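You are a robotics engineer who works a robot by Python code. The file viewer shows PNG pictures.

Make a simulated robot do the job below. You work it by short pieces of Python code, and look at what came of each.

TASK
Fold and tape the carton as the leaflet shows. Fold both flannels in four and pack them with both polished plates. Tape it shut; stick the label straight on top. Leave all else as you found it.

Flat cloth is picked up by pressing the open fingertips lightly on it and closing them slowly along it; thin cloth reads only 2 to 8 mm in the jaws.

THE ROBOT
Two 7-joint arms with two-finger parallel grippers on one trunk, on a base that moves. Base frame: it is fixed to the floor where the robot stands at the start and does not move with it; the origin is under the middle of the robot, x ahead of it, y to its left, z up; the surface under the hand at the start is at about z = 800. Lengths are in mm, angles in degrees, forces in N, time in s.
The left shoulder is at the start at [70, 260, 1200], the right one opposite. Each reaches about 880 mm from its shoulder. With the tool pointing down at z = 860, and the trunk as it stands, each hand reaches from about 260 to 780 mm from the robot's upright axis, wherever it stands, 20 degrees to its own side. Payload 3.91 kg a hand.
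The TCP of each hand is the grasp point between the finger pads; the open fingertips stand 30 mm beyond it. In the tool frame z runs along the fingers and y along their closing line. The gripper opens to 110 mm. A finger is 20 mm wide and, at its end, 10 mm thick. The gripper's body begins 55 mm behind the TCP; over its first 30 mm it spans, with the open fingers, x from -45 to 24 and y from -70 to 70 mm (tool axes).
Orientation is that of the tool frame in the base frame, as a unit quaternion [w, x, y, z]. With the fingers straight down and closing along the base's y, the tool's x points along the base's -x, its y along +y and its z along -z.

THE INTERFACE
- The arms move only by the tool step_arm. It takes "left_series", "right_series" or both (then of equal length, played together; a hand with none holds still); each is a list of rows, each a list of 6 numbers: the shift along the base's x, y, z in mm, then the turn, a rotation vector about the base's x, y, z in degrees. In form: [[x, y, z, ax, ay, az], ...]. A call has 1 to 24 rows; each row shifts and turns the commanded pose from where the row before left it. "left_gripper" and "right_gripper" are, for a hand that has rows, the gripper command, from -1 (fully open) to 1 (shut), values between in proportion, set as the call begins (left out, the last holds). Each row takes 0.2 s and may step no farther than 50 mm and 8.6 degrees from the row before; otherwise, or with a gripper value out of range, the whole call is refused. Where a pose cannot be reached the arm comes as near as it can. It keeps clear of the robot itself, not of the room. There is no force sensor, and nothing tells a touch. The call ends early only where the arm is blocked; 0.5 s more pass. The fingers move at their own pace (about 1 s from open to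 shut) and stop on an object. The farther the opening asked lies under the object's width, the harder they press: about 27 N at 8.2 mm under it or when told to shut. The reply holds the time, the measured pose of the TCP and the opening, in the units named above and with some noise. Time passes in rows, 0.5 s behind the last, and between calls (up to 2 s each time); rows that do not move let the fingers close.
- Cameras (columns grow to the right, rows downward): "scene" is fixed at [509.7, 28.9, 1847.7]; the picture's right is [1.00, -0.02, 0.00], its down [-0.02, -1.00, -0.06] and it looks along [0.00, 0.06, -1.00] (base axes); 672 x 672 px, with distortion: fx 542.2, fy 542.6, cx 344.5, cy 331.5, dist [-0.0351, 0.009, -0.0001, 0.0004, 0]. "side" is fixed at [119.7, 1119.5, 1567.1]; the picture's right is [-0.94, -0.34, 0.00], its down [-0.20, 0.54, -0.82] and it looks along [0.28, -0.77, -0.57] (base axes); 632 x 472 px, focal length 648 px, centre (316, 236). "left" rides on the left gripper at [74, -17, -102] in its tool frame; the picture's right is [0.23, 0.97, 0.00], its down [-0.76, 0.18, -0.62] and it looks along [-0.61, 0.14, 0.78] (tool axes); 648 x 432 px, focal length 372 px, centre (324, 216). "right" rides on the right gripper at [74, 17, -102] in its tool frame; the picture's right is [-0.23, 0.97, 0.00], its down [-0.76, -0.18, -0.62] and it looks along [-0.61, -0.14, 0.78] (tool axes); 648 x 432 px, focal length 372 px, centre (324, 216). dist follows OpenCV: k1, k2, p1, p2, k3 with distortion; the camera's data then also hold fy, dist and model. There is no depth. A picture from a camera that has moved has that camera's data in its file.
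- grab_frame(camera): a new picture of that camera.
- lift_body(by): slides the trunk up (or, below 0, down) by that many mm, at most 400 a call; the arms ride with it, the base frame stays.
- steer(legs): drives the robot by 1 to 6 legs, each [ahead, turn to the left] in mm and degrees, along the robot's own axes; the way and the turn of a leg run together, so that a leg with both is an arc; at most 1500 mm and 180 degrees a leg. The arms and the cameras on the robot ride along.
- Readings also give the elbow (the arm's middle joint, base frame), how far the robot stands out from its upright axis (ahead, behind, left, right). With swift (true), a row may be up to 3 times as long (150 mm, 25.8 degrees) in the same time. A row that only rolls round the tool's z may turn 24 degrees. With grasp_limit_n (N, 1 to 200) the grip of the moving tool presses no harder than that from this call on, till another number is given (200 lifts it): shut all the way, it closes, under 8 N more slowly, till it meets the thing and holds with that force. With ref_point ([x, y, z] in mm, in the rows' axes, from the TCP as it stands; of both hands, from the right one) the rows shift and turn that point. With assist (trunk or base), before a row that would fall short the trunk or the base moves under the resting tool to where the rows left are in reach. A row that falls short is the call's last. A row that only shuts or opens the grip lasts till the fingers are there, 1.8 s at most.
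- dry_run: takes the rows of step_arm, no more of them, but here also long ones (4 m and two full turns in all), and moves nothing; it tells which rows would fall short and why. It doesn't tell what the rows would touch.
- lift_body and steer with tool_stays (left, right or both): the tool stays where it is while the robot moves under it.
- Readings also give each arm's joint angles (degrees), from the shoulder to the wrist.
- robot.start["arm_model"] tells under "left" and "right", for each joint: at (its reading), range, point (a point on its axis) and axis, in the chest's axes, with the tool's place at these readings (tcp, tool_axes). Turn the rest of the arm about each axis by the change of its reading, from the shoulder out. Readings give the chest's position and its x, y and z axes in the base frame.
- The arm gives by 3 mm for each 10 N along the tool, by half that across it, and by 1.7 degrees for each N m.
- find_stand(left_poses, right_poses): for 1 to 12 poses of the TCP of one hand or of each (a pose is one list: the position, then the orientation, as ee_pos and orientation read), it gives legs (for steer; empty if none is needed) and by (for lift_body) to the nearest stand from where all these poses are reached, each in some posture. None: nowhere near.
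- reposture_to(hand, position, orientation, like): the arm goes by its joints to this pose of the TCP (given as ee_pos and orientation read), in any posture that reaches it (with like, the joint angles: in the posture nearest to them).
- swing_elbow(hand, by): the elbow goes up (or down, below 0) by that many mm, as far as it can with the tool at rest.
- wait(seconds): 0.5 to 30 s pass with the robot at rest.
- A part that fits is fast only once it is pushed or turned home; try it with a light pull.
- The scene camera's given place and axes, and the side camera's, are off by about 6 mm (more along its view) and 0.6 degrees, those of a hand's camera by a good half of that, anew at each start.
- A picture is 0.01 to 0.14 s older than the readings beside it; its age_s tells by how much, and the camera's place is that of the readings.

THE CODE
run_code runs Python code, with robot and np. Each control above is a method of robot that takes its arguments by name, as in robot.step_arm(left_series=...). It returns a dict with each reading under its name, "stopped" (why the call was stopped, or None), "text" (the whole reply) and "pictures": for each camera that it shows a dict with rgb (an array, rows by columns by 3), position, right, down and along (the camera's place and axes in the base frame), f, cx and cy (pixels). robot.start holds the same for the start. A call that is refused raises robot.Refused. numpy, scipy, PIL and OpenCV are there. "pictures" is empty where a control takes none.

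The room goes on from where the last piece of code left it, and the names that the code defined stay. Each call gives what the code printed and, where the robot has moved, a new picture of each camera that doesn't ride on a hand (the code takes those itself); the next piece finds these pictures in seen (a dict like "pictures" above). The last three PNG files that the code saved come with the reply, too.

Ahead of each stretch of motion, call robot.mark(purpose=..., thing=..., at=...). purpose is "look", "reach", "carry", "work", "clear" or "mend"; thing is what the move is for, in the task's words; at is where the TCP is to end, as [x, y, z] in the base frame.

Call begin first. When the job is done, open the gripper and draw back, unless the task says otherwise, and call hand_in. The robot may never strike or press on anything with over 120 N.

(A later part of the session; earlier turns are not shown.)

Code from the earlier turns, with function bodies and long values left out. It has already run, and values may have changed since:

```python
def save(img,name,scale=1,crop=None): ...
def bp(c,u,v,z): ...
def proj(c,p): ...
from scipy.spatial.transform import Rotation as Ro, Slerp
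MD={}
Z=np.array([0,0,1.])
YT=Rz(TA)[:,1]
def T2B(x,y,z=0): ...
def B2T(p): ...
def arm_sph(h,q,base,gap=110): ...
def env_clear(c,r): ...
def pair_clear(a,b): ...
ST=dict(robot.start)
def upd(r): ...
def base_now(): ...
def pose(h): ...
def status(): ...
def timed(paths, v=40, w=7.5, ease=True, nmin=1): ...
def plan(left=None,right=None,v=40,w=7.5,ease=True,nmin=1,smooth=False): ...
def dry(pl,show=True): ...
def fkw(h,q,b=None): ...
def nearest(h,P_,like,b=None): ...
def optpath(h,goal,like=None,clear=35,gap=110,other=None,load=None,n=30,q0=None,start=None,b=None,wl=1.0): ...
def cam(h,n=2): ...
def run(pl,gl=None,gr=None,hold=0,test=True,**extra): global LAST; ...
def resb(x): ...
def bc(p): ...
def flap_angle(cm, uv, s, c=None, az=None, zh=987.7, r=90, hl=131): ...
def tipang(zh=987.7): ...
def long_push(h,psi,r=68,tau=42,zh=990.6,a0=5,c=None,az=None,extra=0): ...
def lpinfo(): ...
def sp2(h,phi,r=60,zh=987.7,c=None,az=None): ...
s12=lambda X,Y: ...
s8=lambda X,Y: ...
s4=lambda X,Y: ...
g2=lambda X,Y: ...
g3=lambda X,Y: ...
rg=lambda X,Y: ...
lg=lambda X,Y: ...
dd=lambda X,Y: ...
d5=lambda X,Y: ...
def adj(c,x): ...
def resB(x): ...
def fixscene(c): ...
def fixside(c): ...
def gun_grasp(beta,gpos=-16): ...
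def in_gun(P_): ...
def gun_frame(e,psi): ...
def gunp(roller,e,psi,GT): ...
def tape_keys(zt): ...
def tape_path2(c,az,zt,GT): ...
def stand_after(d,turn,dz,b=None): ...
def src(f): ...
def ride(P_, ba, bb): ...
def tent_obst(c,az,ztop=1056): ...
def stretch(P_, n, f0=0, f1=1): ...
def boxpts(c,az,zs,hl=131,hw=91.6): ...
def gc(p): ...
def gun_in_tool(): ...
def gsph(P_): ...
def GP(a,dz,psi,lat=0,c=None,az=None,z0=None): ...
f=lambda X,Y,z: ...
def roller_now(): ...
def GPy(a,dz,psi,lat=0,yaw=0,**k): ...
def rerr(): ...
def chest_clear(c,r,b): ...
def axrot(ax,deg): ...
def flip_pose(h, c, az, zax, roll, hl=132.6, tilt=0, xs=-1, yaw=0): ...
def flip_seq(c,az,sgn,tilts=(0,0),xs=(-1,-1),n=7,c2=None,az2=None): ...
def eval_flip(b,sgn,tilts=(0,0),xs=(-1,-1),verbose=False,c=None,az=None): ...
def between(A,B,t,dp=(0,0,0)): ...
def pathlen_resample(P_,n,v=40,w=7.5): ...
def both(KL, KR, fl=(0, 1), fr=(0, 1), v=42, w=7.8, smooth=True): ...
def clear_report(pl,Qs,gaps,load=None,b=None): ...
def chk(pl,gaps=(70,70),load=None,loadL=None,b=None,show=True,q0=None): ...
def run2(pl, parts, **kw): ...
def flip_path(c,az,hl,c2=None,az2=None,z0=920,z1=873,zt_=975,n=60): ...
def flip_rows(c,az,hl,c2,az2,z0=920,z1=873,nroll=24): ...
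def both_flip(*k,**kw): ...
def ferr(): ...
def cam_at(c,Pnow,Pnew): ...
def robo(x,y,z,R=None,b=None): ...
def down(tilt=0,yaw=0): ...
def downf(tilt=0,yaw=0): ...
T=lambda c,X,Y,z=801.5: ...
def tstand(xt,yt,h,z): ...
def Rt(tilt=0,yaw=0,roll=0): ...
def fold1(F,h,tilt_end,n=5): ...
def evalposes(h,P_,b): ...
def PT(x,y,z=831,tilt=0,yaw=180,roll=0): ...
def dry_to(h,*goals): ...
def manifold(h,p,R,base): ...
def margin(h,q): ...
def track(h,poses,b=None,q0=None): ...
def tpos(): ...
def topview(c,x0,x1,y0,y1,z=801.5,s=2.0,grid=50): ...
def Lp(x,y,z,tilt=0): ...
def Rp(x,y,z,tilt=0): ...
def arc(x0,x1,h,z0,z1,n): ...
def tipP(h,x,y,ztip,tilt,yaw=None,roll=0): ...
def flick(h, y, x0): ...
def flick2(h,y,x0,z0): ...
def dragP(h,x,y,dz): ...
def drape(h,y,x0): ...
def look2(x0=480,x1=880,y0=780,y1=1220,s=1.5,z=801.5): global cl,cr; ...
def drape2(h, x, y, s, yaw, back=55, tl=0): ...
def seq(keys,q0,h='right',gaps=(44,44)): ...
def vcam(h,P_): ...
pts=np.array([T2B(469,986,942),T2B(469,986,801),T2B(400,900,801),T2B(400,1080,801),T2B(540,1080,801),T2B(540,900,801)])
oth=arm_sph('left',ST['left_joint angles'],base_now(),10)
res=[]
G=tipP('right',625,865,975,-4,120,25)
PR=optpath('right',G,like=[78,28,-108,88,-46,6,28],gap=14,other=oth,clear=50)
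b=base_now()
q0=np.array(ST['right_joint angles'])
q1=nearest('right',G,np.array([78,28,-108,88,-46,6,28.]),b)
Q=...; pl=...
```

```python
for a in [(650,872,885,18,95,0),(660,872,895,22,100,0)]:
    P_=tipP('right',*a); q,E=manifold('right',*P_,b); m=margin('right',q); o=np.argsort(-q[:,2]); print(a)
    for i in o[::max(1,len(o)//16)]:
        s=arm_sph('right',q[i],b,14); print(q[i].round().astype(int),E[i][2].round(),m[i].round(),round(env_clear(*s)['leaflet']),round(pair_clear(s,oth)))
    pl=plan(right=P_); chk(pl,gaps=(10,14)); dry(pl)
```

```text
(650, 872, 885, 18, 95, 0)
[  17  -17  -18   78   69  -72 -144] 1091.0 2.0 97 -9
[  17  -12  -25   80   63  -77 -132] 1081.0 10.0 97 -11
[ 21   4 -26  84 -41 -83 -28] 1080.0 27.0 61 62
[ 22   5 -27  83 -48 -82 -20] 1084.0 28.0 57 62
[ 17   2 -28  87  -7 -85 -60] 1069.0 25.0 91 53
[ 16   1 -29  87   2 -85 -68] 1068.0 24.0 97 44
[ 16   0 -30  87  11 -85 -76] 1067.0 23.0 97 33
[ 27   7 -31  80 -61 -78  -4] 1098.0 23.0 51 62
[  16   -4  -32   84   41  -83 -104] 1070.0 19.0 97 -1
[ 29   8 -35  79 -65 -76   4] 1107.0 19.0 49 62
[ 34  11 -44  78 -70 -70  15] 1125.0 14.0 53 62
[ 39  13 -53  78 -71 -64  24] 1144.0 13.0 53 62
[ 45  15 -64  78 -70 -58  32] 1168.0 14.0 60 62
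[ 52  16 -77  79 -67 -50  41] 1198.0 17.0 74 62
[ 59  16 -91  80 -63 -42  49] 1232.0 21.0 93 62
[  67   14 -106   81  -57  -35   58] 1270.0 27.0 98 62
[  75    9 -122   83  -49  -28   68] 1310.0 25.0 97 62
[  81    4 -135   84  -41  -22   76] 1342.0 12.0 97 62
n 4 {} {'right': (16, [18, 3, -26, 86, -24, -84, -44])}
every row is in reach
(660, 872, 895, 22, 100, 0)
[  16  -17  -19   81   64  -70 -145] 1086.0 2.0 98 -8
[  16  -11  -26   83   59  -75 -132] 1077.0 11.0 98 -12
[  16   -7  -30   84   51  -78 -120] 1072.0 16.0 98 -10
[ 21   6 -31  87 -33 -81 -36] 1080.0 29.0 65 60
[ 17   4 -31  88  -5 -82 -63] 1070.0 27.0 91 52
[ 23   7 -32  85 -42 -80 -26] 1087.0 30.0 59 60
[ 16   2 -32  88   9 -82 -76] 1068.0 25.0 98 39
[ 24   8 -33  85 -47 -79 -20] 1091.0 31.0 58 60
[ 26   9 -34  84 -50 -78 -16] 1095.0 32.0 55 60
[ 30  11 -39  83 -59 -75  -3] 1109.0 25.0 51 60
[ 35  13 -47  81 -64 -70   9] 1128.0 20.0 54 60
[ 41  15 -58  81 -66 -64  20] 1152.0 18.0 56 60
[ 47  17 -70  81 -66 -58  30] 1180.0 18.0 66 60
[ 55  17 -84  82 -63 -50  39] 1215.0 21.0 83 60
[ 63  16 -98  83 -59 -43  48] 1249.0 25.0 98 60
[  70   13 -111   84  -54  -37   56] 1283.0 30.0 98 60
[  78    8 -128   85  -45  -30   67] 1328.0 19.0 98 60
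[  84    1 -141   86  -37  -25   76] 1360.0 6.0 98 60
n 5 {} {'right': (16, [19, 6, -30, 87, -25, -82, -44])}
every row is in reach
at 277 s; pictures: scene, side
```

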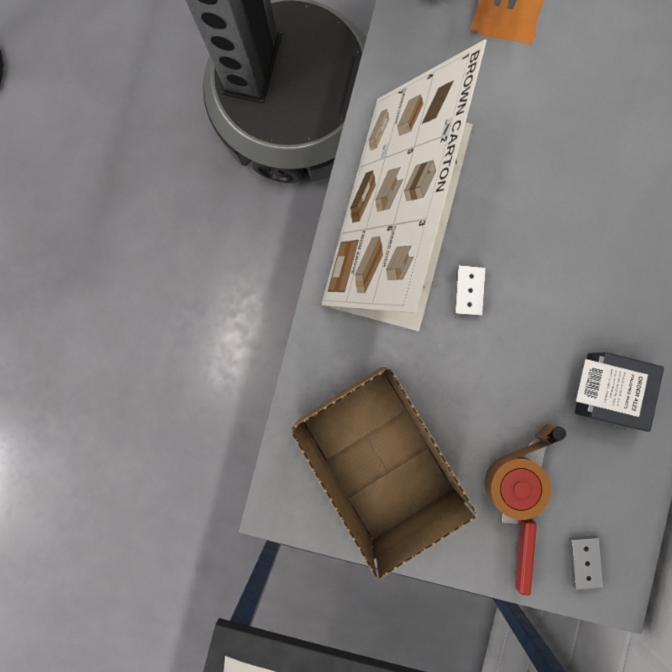

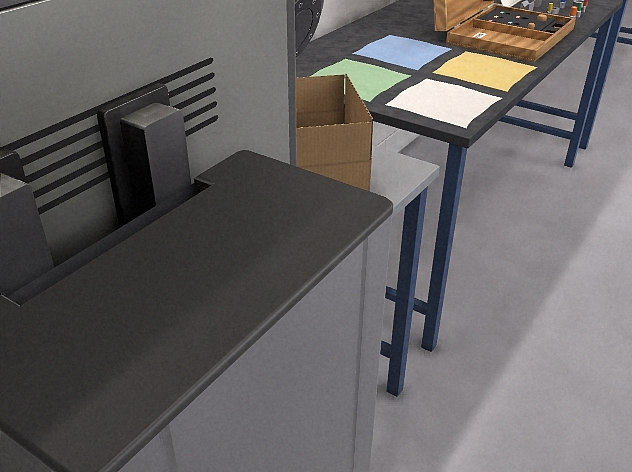

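```python
G=tipP('right',628,865,965,-2,120,23)
robot.mark(purpose='look',thing='cream flannel',at=G[0].round().tolist())
pl=plan(right=tipP('right',650,872,885,18,95,0))
if run(pl):
    r=upd(robot.swing_elbow(hand='right',by=200)); print(r['text'][:600]); status()
    pl=both(None,[G]); chk(pl,gaps=(10,14)); dry(pl)
```

```text
err {'right': ([0.6, 0.8, 0.2], 0.5, 14.2)}
right joints allow a turn about the tool's z of: [160.0, -250.0]
t: 281.0
left_ee_pos: [706.0, 836.1, 972.1]
left_orientation: [0.043, 0.989, -0.139, -0.003]
left_finger_gap: 10.4
left_joint angles: [75.0, 2.0, -112.4, 104.5, -66.2, -21.2, 8.6]
left_elbow: [831.0, 1045.0, 1314.0]
right_ee_pos: [842.7, 679.8, 913.9]
right_orientation: [0.091, -0.636, 0.756, -0.127]
right_finger_gap: 14.2
right_joint angles: [64.1, 14.7, -100.6, 80.7, -58.7, -37.7, 54.7]
right_elbow: [661.0, 499.0, 1256.0]
trunk travel left (down, up): [-933.0, 7.0]
robot x, y, heading: [355.1, 917.8, -14.3]
stands out: [570.0, 280.0, 330.0, 400.0]
chest position: [351.2, 915.2, 1423.8]
chest
left [706.  836.1 972.1] z [-0.02, -0.08, -1.0] x [0.96, -0.28, 0.01] gap 10.4 q [75, 2, -112, 104, -66, -21, 9]
right [842.7 679.8 913.9] z [0.3, -0.08, -0.95] x [-0.17, -0.98, 0.02] gap 14.2 q [64, 15, -101, 81, -59, -38, 55]
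base [351.2, 915.2, -14.3, 1423.8] t 281.0
n 6 {} {'right': (26, [71, 28, -96, 86, -56, -1, 25])}
every row is in reach
at 281 s; pictures: scene, side
```

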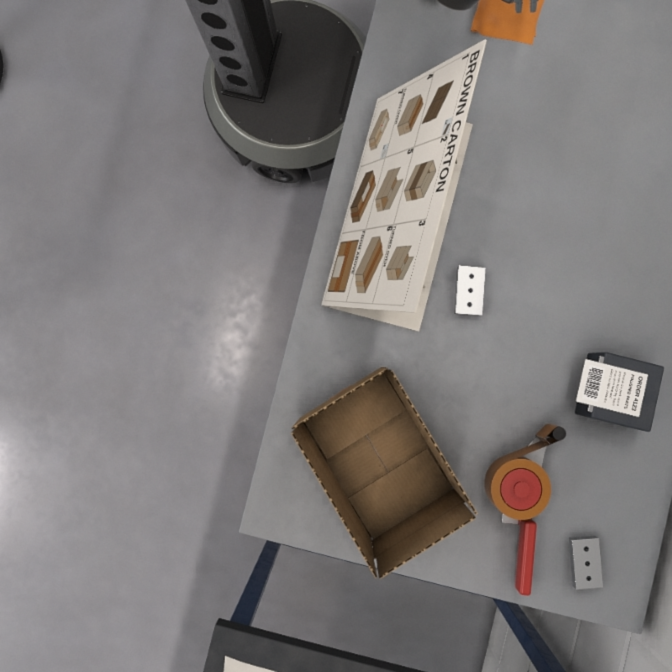

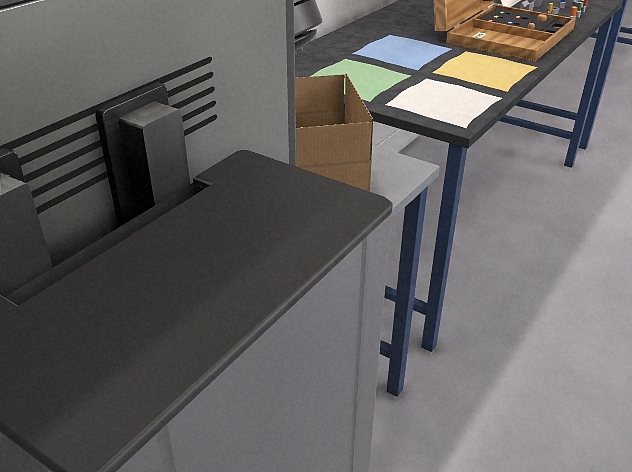

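```python
crA=cam('right',3)
run(pl); cl=cam('left',3); cr=cam('right',4)
save(cr,'b.png',3,(250,0,648,300)); save(crA,'a.png',2); status()
```

```text
err {'right': ([0.3, 0.3, 1.3], 0.5, 14.2)}
right joints allow a turn about the tool's z of: [160.0, -220.0]
left [706.1 836.  972.2] z [-0.02, -0.08, -1.0] x [0.96, -0.28, 0.01] gap 10.4 q [75, 2, -112, 104, -66, -21, 9]
right [826.4 664.6 993.9] z [0.07, 0.39, -0.92] x [0.26, -0.9, -0.36] gap 14.2 q [71, 28, -96, 86, -56, -1, 26]
base [351.3, 915.1, -14.3, 1423.2] t 282.8
at 283 s; pictures: scene, side, b.png, a.png
```

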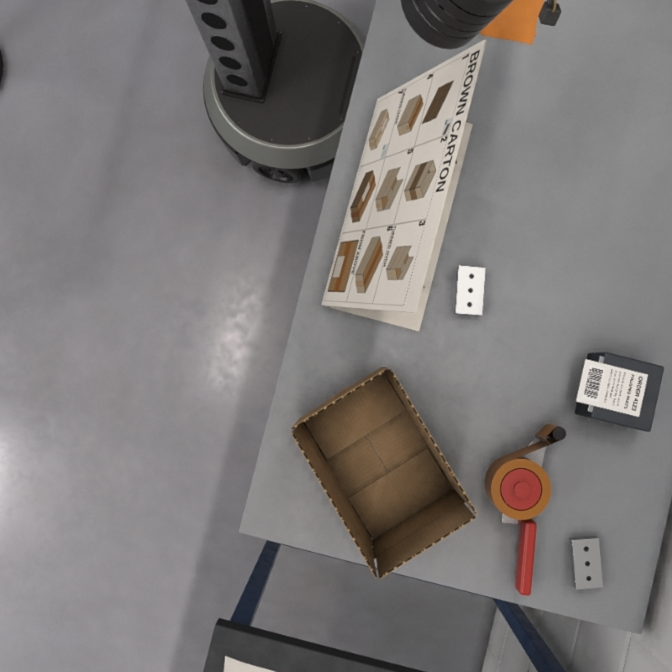

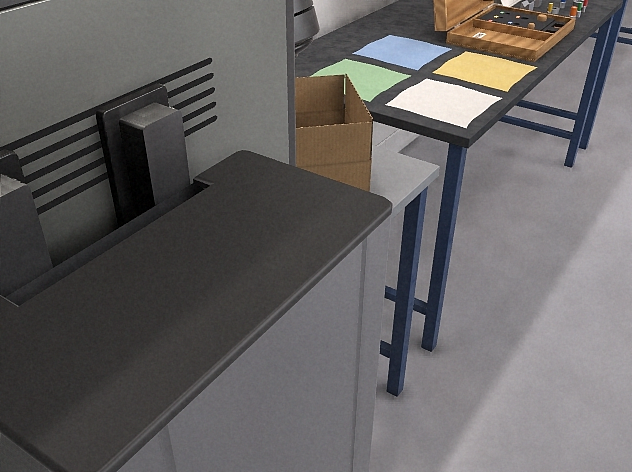

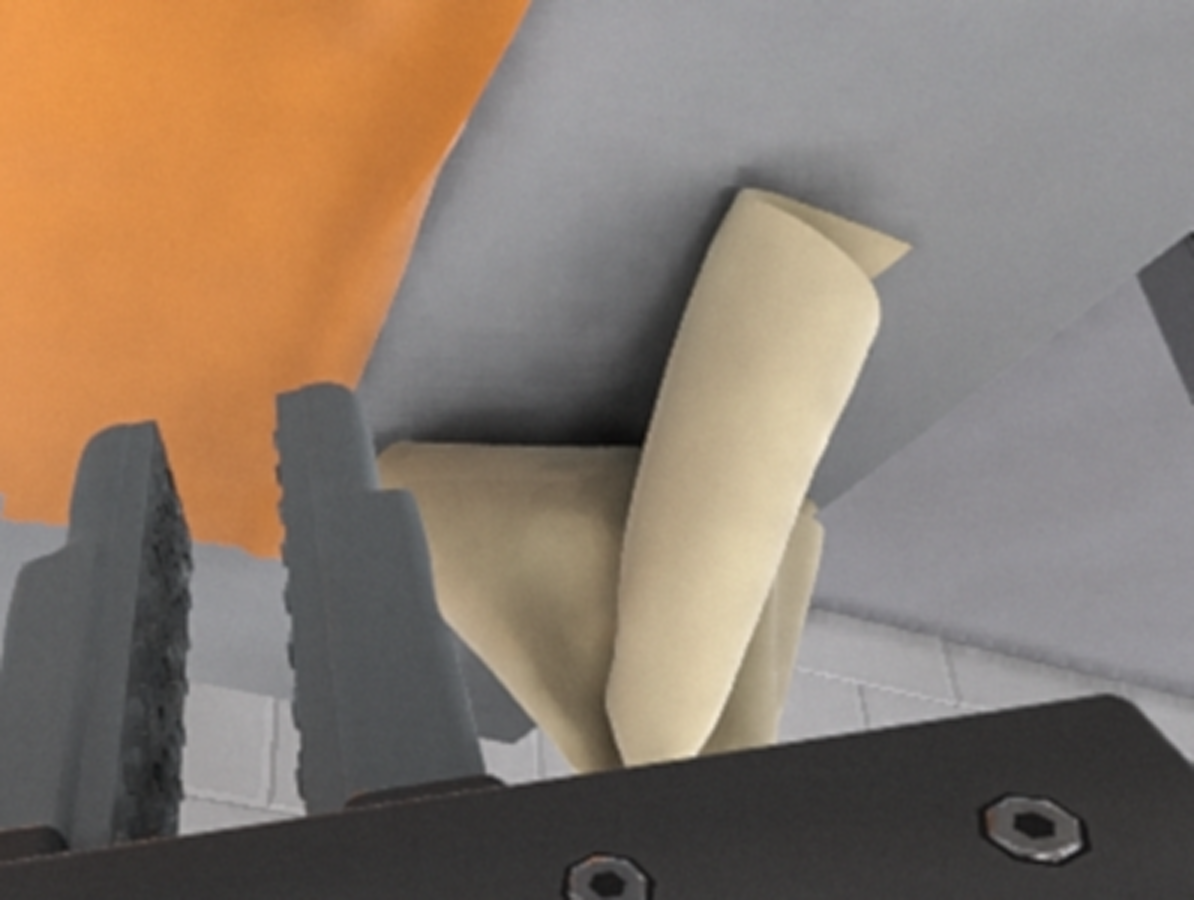

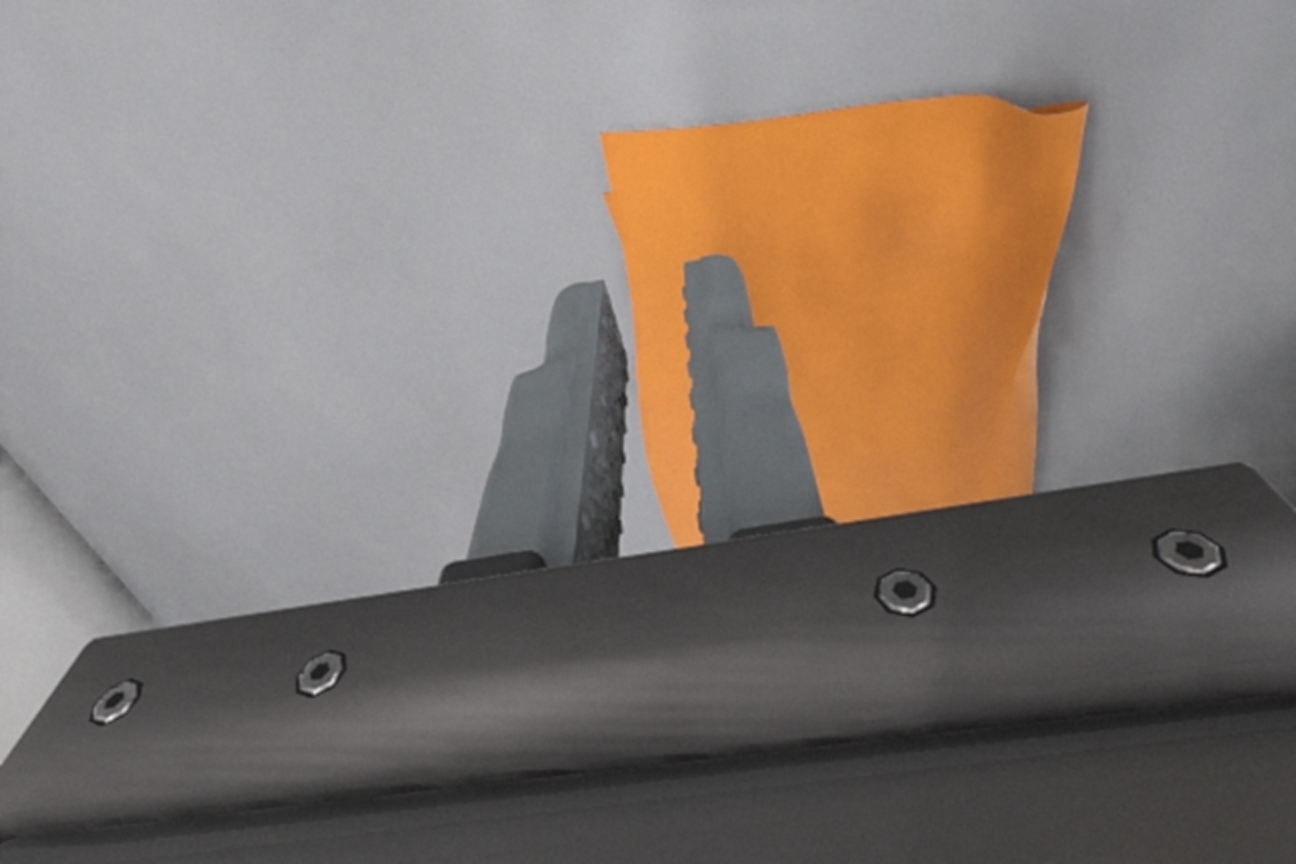

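```python
for nm,(u,v) in dict(fold=(498.3,62.7),corner=(553.7,82),lobeR=(542,103),farbot=(385,148),farbot2=(460,149),nearlobe=(522,170)).items():
    print(nm,[(B2T(bp(cr,u,v,z)).round().astype(int).tolist(),proj(cl,bp(cr,u,v,z)).round().astype(int).tolist(),int(np.linalg.norm(bp(cr,u,v,z)-T2B(469,986,942)))) for z in (801,815,830,850,870)])
save(cl,'a.png',2)
```

```text
fold [([487, 909, 801], [413, 48], 161), ([496, 901, 815], [436, 42], 155), ([506, 891, 830], [464, 35], 151), ([519, 879, 850], [507, 24], 149), ([532, 866, 870], [560, 11], 153)]
corner [([433, 911, 801], [387, 118], 163), ([445, 902, 815], [407, 113], 153), ([458, 893, 830], [432, 107], 146), ([475, 880, 850], [471, 98], 140), ([493, 867, 870], [518, 86], 140)]
lobeR [([425, 933, 801], [358, 124], 156), ([438, 923, 815], [378, 119], 145), ([451, 912, 830], [403, 113], 135), ([469, 897, 850], [441, 103], 127), ([487, 883, 870], [488, 92], 126)]
farbot [([528, 1037, 801], [228, -71], 161), ([535, 1022, 815], [256, -78], 147), ([542, 1005, 830], [290, -87], 135), ([552, 982, 850], [343, -101], 124), ([562, 960, 870], [408, -118], 120)]
farbot2 [([455, 1012, 801], [261, 68], 143), ([466, 997, 815], [284, 62], 127), ([478, 982, 830], [311, 55], 112), ([493, 961, 850], [354, 44], 98), ([508, 941, 870], [407, 31], 93)]
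nearlobe [([373, 1019, 801], [242, 166], 173), ([388, 1005, 815], [261, 161], 151), ([405, 989, 830], [284, 155], 129), ([427, 968, 850], [320, 146], 102), ([449, 946, 870], [364, 136], 84)]
at 283 s; pictures: a.png
```

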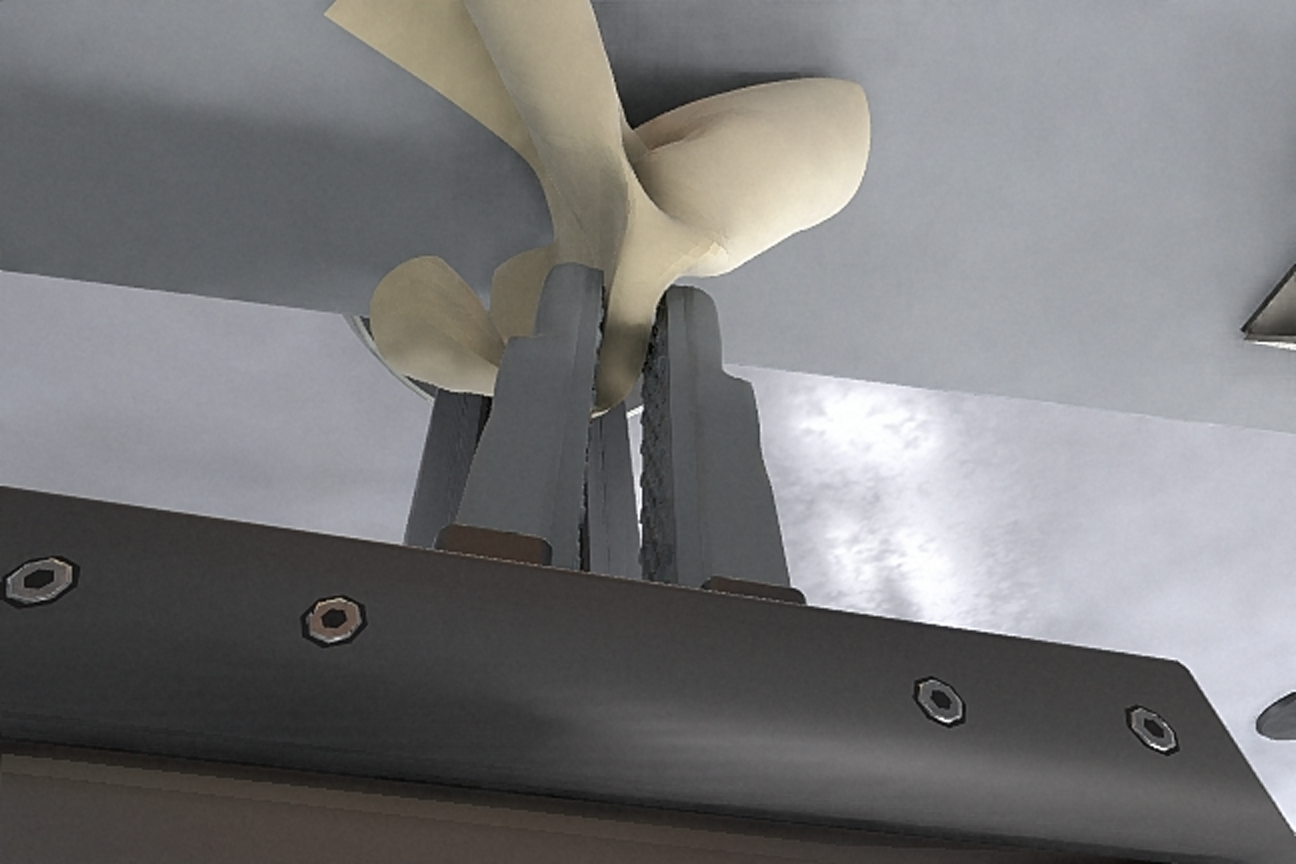

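```python
def dtest(L,R,pre=True):
    pl={'left':[(L[0]+100*YT+60*Z,L[1]),L],'right':[(R[0]-60*YT+60*Z,R[1]),R]} if pre else {'left':[L],'right':[R]}
    return dry(pl,False)['text'][:170]
for d in (90,100,110):
    for ro in (0,6,12,18):
        L=tipP('left',560,975+d/2,803,0,-90,-ro);R=tipP('right',560,975-d/2,803,0,90,ro)
        qL=nearest('left',L,np.array([63,10,-105,70,-60,-20,55.]),b);qR=nearest('right',R,np.array([63,10,-105,70,-60,-20,55.]),b)
        print(d,ro,round(pair_clear(arm_sph('left',qL,b,44),arm_sph('right',qR,b,44))),dtest(L,R))
```

```text
90 0 -20 every row is in reach
90 6 19 every row is in reach
90 12 43 every row is in reach
90 18 66 every row is in reach
100 0 -10 every row is in reach
100 6 29 every row is in reach
100 12 53 every row is in reach
100 18 76 every row is in reach
110 0 0 every row is in reach
110 6 39 every row is in reach
110 12 63 every row is in reach
110 18 86 every row is in reach
at 283 s; pictures: scene, side
```

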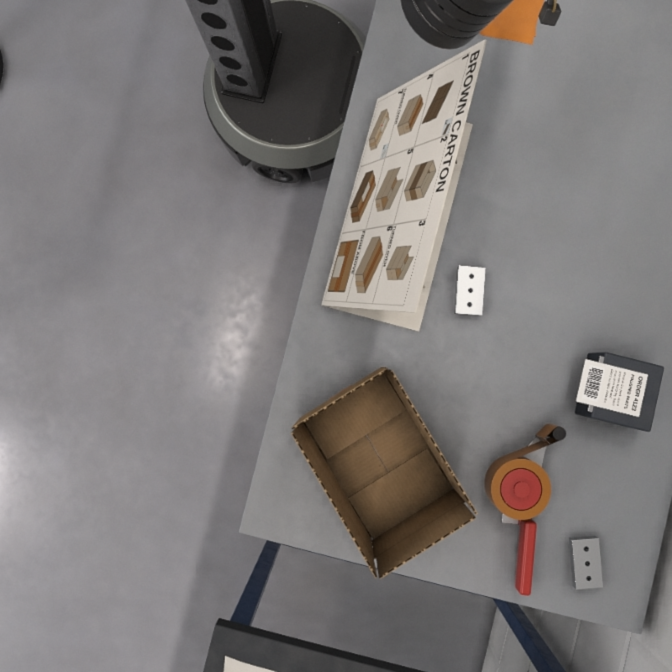

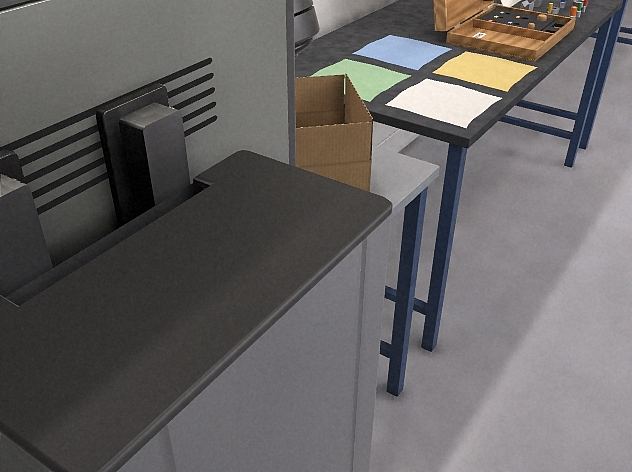

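```python
print(MD['right']['rg'].round().tolist())
KL=[tipP('left',465,1020,985,0,180,-3),tipP('left',460,1080,1025,0,180,0),tipP('left',460,1125,1035,0,180,0)]
for cx,cy in ((620,997),(615,975)):
    KR=[tipP('right',630,915,930,0,150,14),tipP('right',cx+3,cy-15,870,0,178,4),tipP('right',cx,cy,830,0,184.7,0)]
    pl=both(KL,KR,fl=(0,0.8),fr=(0.1,1)); Q=chk(pl,gaps=(10,100)); print(dry(pl,False)['text'][:200])
    rot=[tipP('right',cx,cy,830,0,184.7),tipP('right',cx,cy,800.2,0,184.7)]+[tipP('right',cx+(570-cx)*t,cy+(925-cy)*t,800.2,0,184.7-94.7*t) for t in np.linspace(0.1,1,10)]
    p2={'right':timed({'right':rot},20,6)['right']}; Q2=chk(p2,gaps=(10,100),q0={h:Q[h][-1] for h in Q}); print(Q2['right'][::3].round().astype(int))
    print(dry({'left':pl['left']+[pl['left'][-1]]*11,'right':pl['right']+rot[1:]},False)['text'][:200])
```

```text
[[-66.0, 170.0], [-23.0, 147.0], [-147.0, 147.0], [2.0, 144.0], [-84.0, 84.0], [-115.0, 115.0], [-172.0, 172.0]]
n 12 {'Rtable': (26, 11)} {'left': (10, [89, 19, -112, 130, -73, -15, 19]), 'right': (7, [65, -16, -125, 38, -55, 5, -31])}
every row is in reach
Traceback (most recent call last):
  File "code162", line 11, in track
    MD[h]['rg'][1,0]=np.interp(q[0],[-10,25],[-6.5,-22]); q,ep,er=ik(h,*P_,q,b,it=18,center=0.01); Q.append(q);E.append(ep+er)
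                                                                  ~~^^^^^^^^^^^^^^^^^^^^^^^^^^^^^
  File "code6", line 19, in ik
    p,R=tochest(p,R,base); m=MD[h]; lo,hi=m['rg'].T; q=np.clip(np.array(q0,float),lo,hi); mid=(lo+hi)/2; half=(hi-lo)/2
        ~~~~~~~^^^^^^^^^^
  File "code6", line 17, in tochest
    bx,by,hd,bz=base; B=Rz(hd); return B.T@(np.asarray(p,float)-[bx,by,bz]),B.T@R
                        ~~^^^^
  File "code6", line 2, in Rz
    def Rz(a): return rot([0,0,1],np.radians(a))
                      ~~~^^^^^^^^^^^^^^^^^^^^^^^
TypeError: 'list' object is not callable
at 283 s; pictures: scene, side
```

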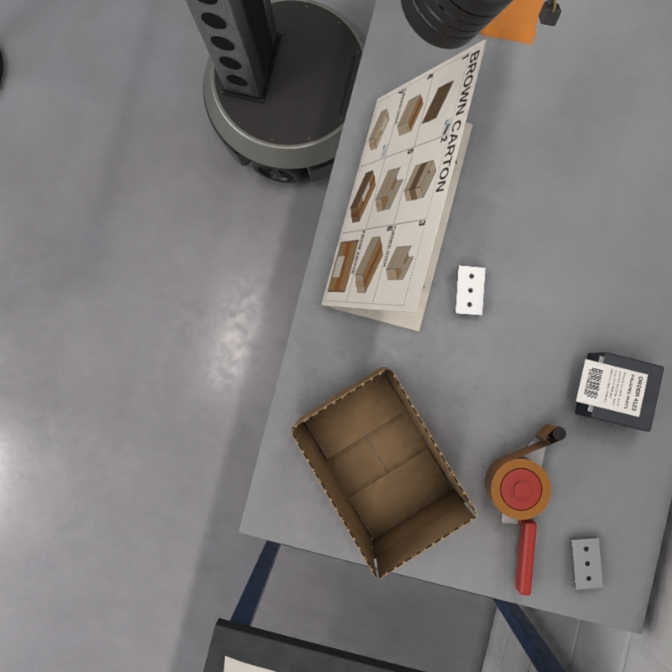

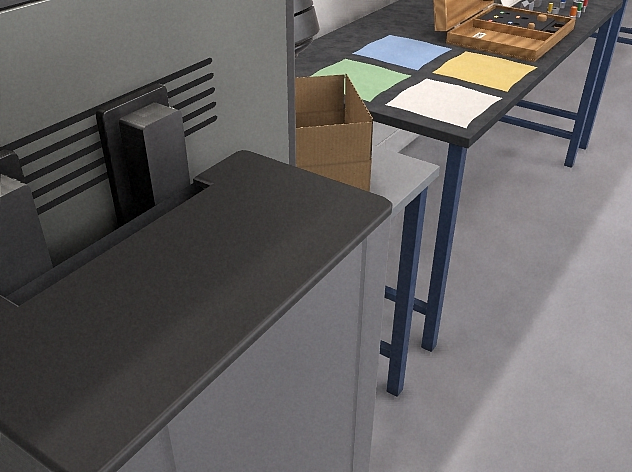

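```python
def rot(ax,a):
    ax=np.asarray(ax,float); return Ro.from_rotvec(ax/np.linalg.norm(ax)*a).as_matrix()
import types,dis
used=set()
def gl_(co):
    for i in dis.get_instructions(co):
        if i.opname in('LOAD_GLOBAL','LOAD_NAME'): used.add(i.argval)
    for k in co.co_consts:
        if isinstance(k,types.CodeType): gl_(k)
for k,v in list(globals().items()):
    if isinstance(v,types.FunctionType) and v.__code__.co_filename.startswith('code'): gl_(v.__code__)
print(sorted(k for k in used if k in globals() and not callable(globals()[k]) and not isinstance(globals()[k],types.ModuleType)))
print(np.round(fkw('left',np.array(ST['left_joint angles']),base_now())[0]-pose('left')[0],1),np.round(fkw('right',np.array(ST['right_joint angles']),base_now())[0]-pose('right')[0],1))
for cx_,cy_ in ((620,997),(615,975)):
    KR=[tipP('right',630,915,930,0,150,14),tipP('right',cx_+3,cy_-15,870,0,178,4),tipP('right',cx_,cy_,830,0,184.7,0)]
    pl=both(KL,KR,fl=(0,0.8),fr=(0.1,1)); Q=chk(pl,gaps=(10,100)); print(dry(pl,False)['text'][:200])
    Krot=[tipP('right',cx_,cy_,830,0,184.7),tipP('right',cx_,cy_,800.2,0,184.7)]+[tipP('right',cx_+(570-cx_)*t,cy_+(925-cy_)*t,800.2,0,184.7-94.7*t) for t in np.linspace(0.1,1,10)]
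    p2={'right':timed({'right':Krot},20,6)['right']}; Q2=chk(p2,gaps=(10,100),q0={h:Q[h][-1] for h in Q}); print(Q2['right'][::3].round().astype(int))
    print(dry({'left':pl['left']+[pl['left'][-1]]*11,'right':pl['right']+Krot[1:]},False)['text'][:200])
```

```text
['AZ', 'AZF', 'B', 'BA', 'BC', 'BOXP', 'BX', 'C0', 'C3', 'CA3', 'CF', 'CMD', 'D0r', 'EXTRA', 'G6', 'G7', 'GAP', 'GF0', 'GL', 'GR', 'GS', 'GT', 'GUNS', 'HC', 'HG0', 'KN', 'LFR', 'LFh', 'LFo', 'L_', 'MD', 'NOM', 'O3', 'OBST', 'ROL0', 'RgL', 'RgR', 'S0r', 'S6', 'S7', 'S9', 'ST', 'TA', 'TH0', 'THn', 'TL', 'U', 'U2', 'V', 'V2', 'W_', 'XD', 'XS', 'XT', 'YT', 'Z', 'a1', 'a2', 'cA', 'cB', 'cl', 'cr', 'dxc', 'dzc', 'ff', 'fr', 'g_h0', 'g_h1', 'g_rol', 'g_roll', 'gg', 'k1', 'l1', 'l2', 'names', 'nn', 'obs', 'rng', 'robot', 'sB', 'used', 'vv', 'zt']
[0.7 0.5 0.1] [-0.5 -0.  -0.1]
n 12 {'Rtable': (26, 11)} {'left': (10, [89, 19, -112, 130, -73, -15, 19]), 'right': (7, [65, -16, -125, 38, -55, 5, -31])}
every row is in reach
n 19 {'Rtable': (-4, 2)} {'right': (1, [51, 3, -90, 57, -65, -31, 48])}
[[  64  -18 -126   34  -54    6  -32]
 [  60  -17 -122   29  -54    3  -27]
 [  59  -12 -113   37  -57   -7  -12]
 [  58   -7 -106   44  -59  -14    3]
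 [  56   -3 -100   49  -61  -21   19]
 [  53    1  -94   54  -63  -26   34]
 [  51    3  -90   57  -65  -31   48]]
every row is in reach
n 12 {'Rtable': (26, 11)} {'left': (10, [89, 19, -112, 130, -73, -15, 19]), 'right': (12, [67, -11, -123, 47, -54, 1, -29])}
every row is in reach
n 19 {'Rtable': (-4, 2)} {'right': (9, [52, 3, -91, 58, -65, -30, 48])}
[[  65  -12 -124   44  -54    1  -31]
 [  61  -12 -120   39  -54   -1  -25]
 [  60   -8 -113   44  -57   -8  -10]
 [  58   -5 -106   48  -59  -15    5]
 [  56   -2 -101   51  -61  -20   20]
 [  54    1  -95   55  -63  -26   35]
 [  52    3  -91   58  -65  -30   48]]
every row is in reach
at 283 s; pictures: scene, side
```

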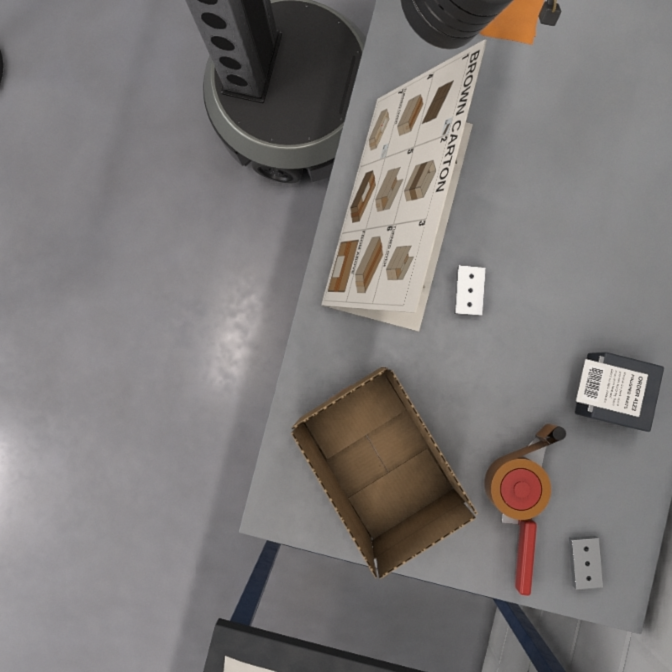

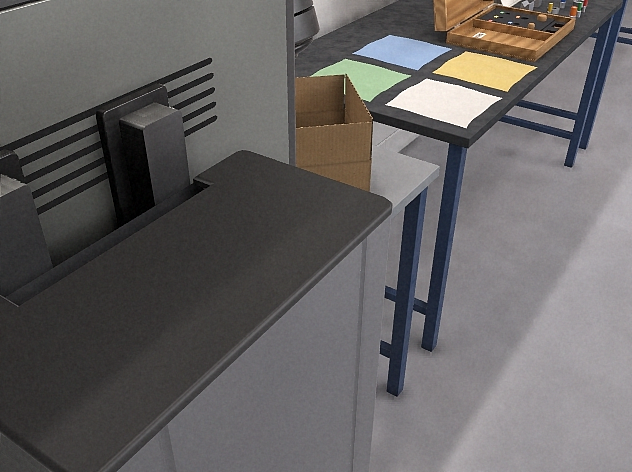

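```python
KR=[tipP('right',630,910,930,0,150,14),tipP('right',620,965,875,0,178,4),tipP('right',617,980,840,0,184.7,0)]
pl=both(KL,KR,fl=(0,0.9),fr=(0.15,1)); chk(pl,gaps=(10,100))
robot.mark(purpose='mend',thing='cream flannel',at=KL[-1][0].round().tolist())
run(pl,gr=100); look2(380,740,800,1240,s=1.5)
```

```text
n 12 {'Rtable': (36, 11)} {'left': (10, [89, 19, -112, 130, -73, -15, 19]), 'right': (11, [68, -12, -122, 48, -55, 1, -28])}
err {'left': ([-0.1, 0.2, 0.5], 0.3, 10.4), 'right': ([0.3, 0.6, 1.1], 0.2, 99.8)}
left joints allow a turn about the tool's z of: [190.0, -150.0]
right joints allow a turn about the tool's z of: [290.0, -160.0]
at 286 s; pictures: scene, side, t.png, h.png
```

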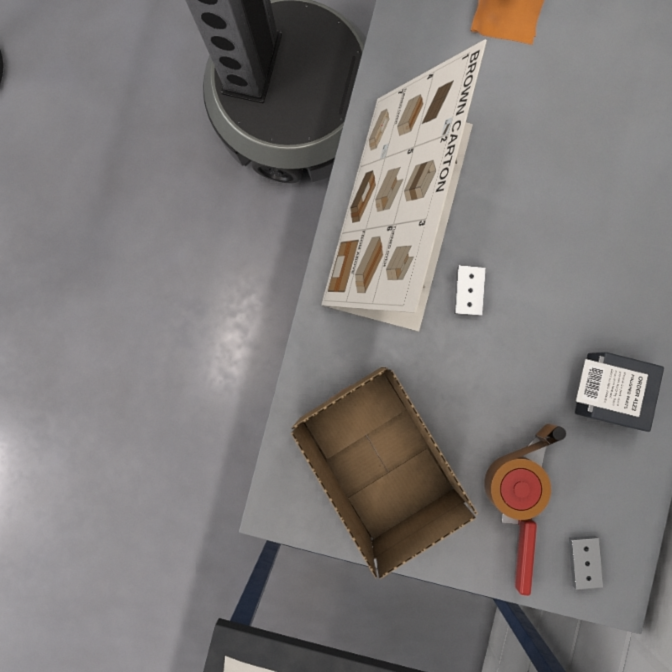

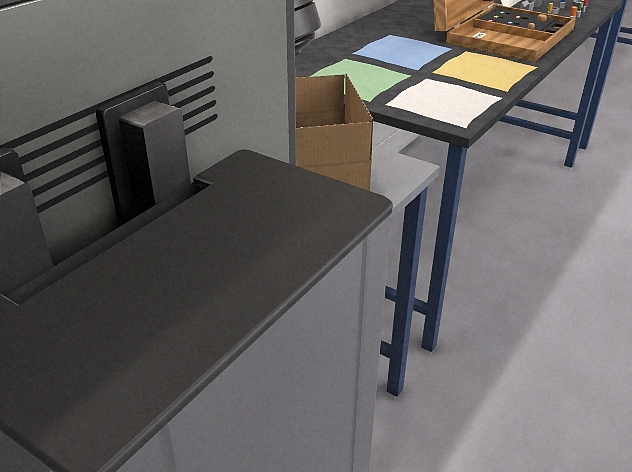

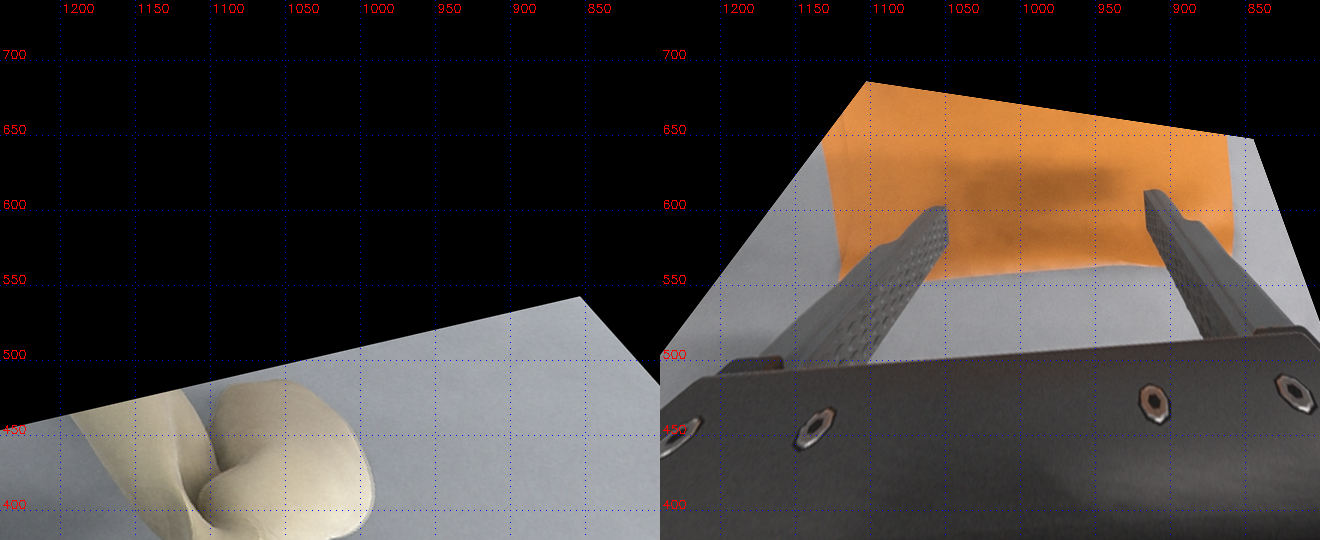

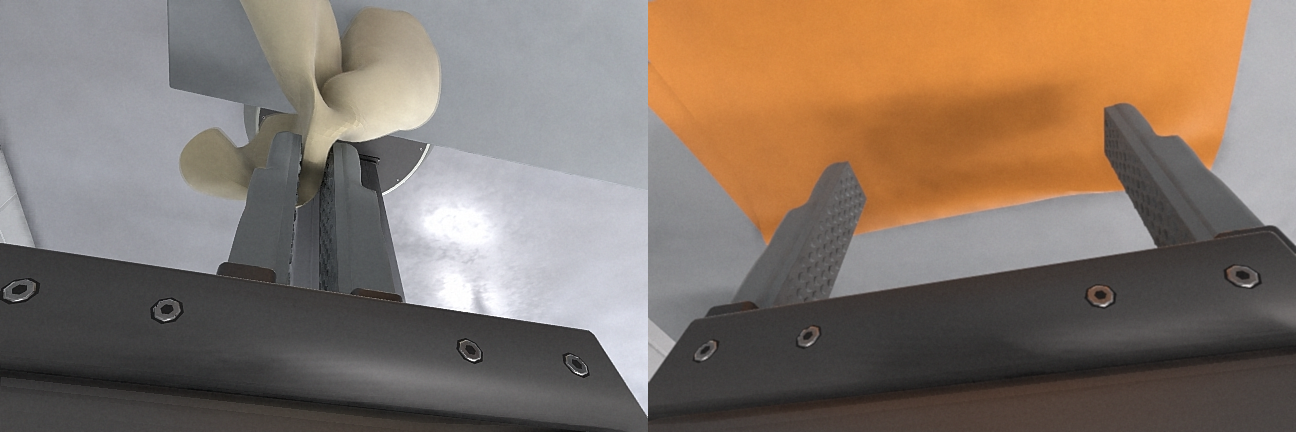

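```python
Krot=[tipP('right',617+(555-617)*t,980+(925-980)*t,800.2,0,184.7-94.7*t) for t in np.linspace(0,1,11)]
robot.mark(purpose='work',thing='orange flannel',at=Krot[-1][0].round().tolist())
pl=plan(right=[tipP('right',617,980,812,0,184.7),Krot[0]],v=14)
if run(pl):
    pl=plan(right=Krot[1:5],v=20,w=5.5); run(pl)
look2(380,780,780,1200,s=1.5)
```

```text
err {'right': ([0.0, 0.8, 1.3], 0.2, 99.8)}
right joints allow a turn about the tool's z of: [300.0, -150.0]
err {'right': ([0.4, 0.7, 1.2], 0.3, 99.8)}
right joints allow a turn about the tool's z of: [260.0, -200.0]
at 289 s; pictures: scene, side, t.png, h.png
```

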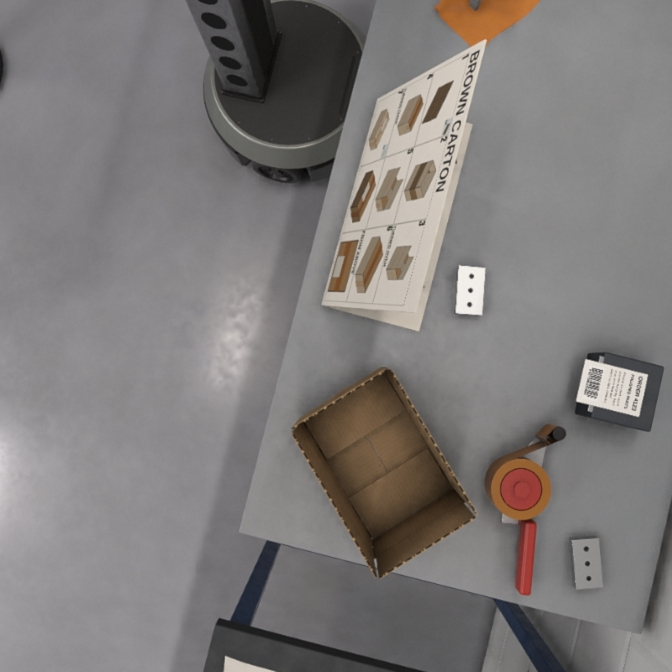

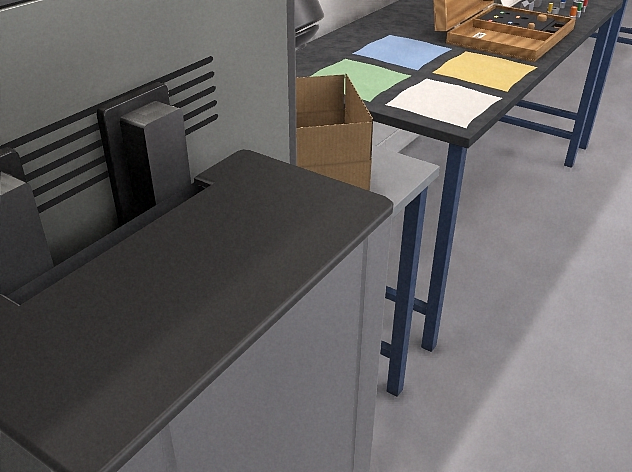

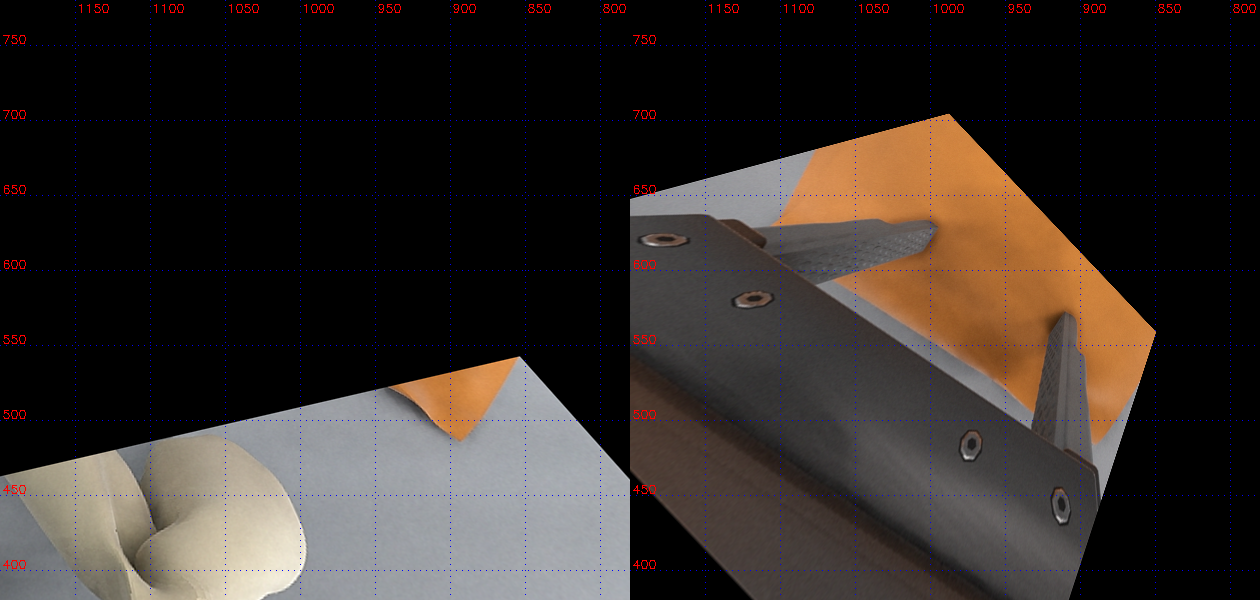

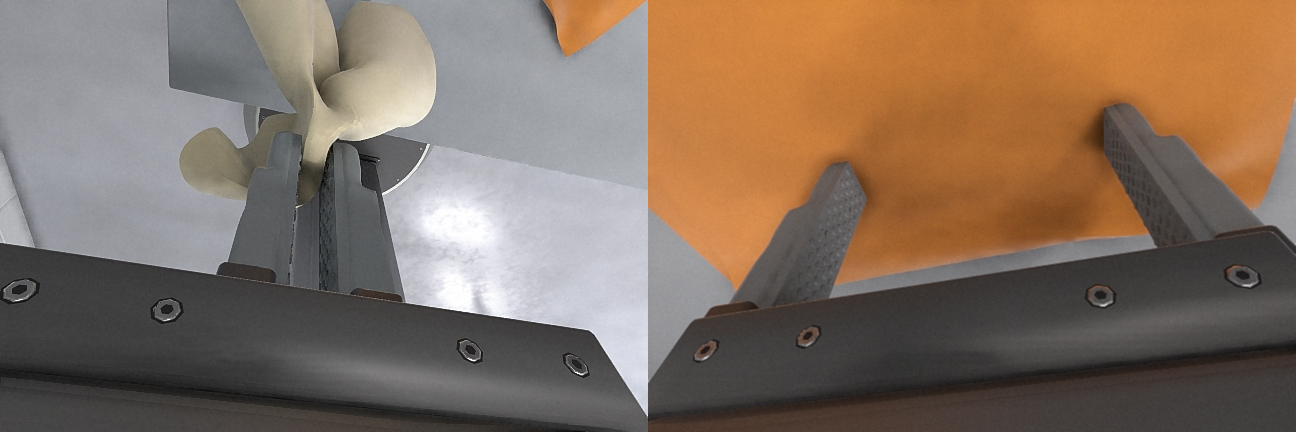

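```python
pl=plan(right=Krot[5:],v=20,w=6.5); chk(pl,gaps=(10,100)); ok=run(pl)
KR=[tipP('right',555,925,822,0,90,0),tipP('right',562,900,860,0,90,4),tipP('right',572,878,880,0,90,8)]
KL=[tipP('left',490,1128,1022,2,180),tipP('left',545,1130,970,6,180),tipP('left',610,1130,905,10,180),tipP('left',665,1130,848,14,180),tipP('left',705,1130,815,16,180)]
pl=both(KL,KR,fl=(0,1),fr=(0,0.45),v=22); chk(pl,gaps=(10,100)); dry(pl)
if ok:
    robot.mark(purpose='mend',thing='cream flannel',at=KL[-1][0].round().tolist())
    run2(pl,[(3,None,None),(None,None,44)])
look2(380,780,780,1240,s=1.5)
```

```text
n 10 {'Rtable': (-4, 0)} {'right': (17, [52, 4, -93, 62, -65, -30, 53])}
err {'right': ([0.1, 0.6, 1.2], 0.2, 99.8)}
right joints allow a turn about the tool's z of: [240.0, -260.0]
n 17 {'Ltable': (11, 16), 'Rtable': (3, 0)} {'left': (13, [66, 8, -121, 56, -39, -15, -39]), 'right': (13, [57, 19, -88, 83, -69, -25, 57])}
every row is in reach
err {'left': ([0.3, 0.5, 0.2], 0.2, 10.4), 'right': ([0.1, 0.6, 0.9], 0.4, 99.8)}
left joints allow a turn about the tool's z of: [180.0, -160.0]
right joints allow a turn about the tool's z of: [130.0, -260.0]
err {'left': ([-0.1, 0.1, 0.5], 0.1, 10.4), 'right': ([0.1, 0.2, 0.4], 0.2, 52.8)}
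left joints allow a turn about the tool's z of: [150.0, -360.0]
right joints allow a turn about the tool's z of: [120.0, -250.0]
at 297 s; pictures: scene, side, t.png, h.png
```

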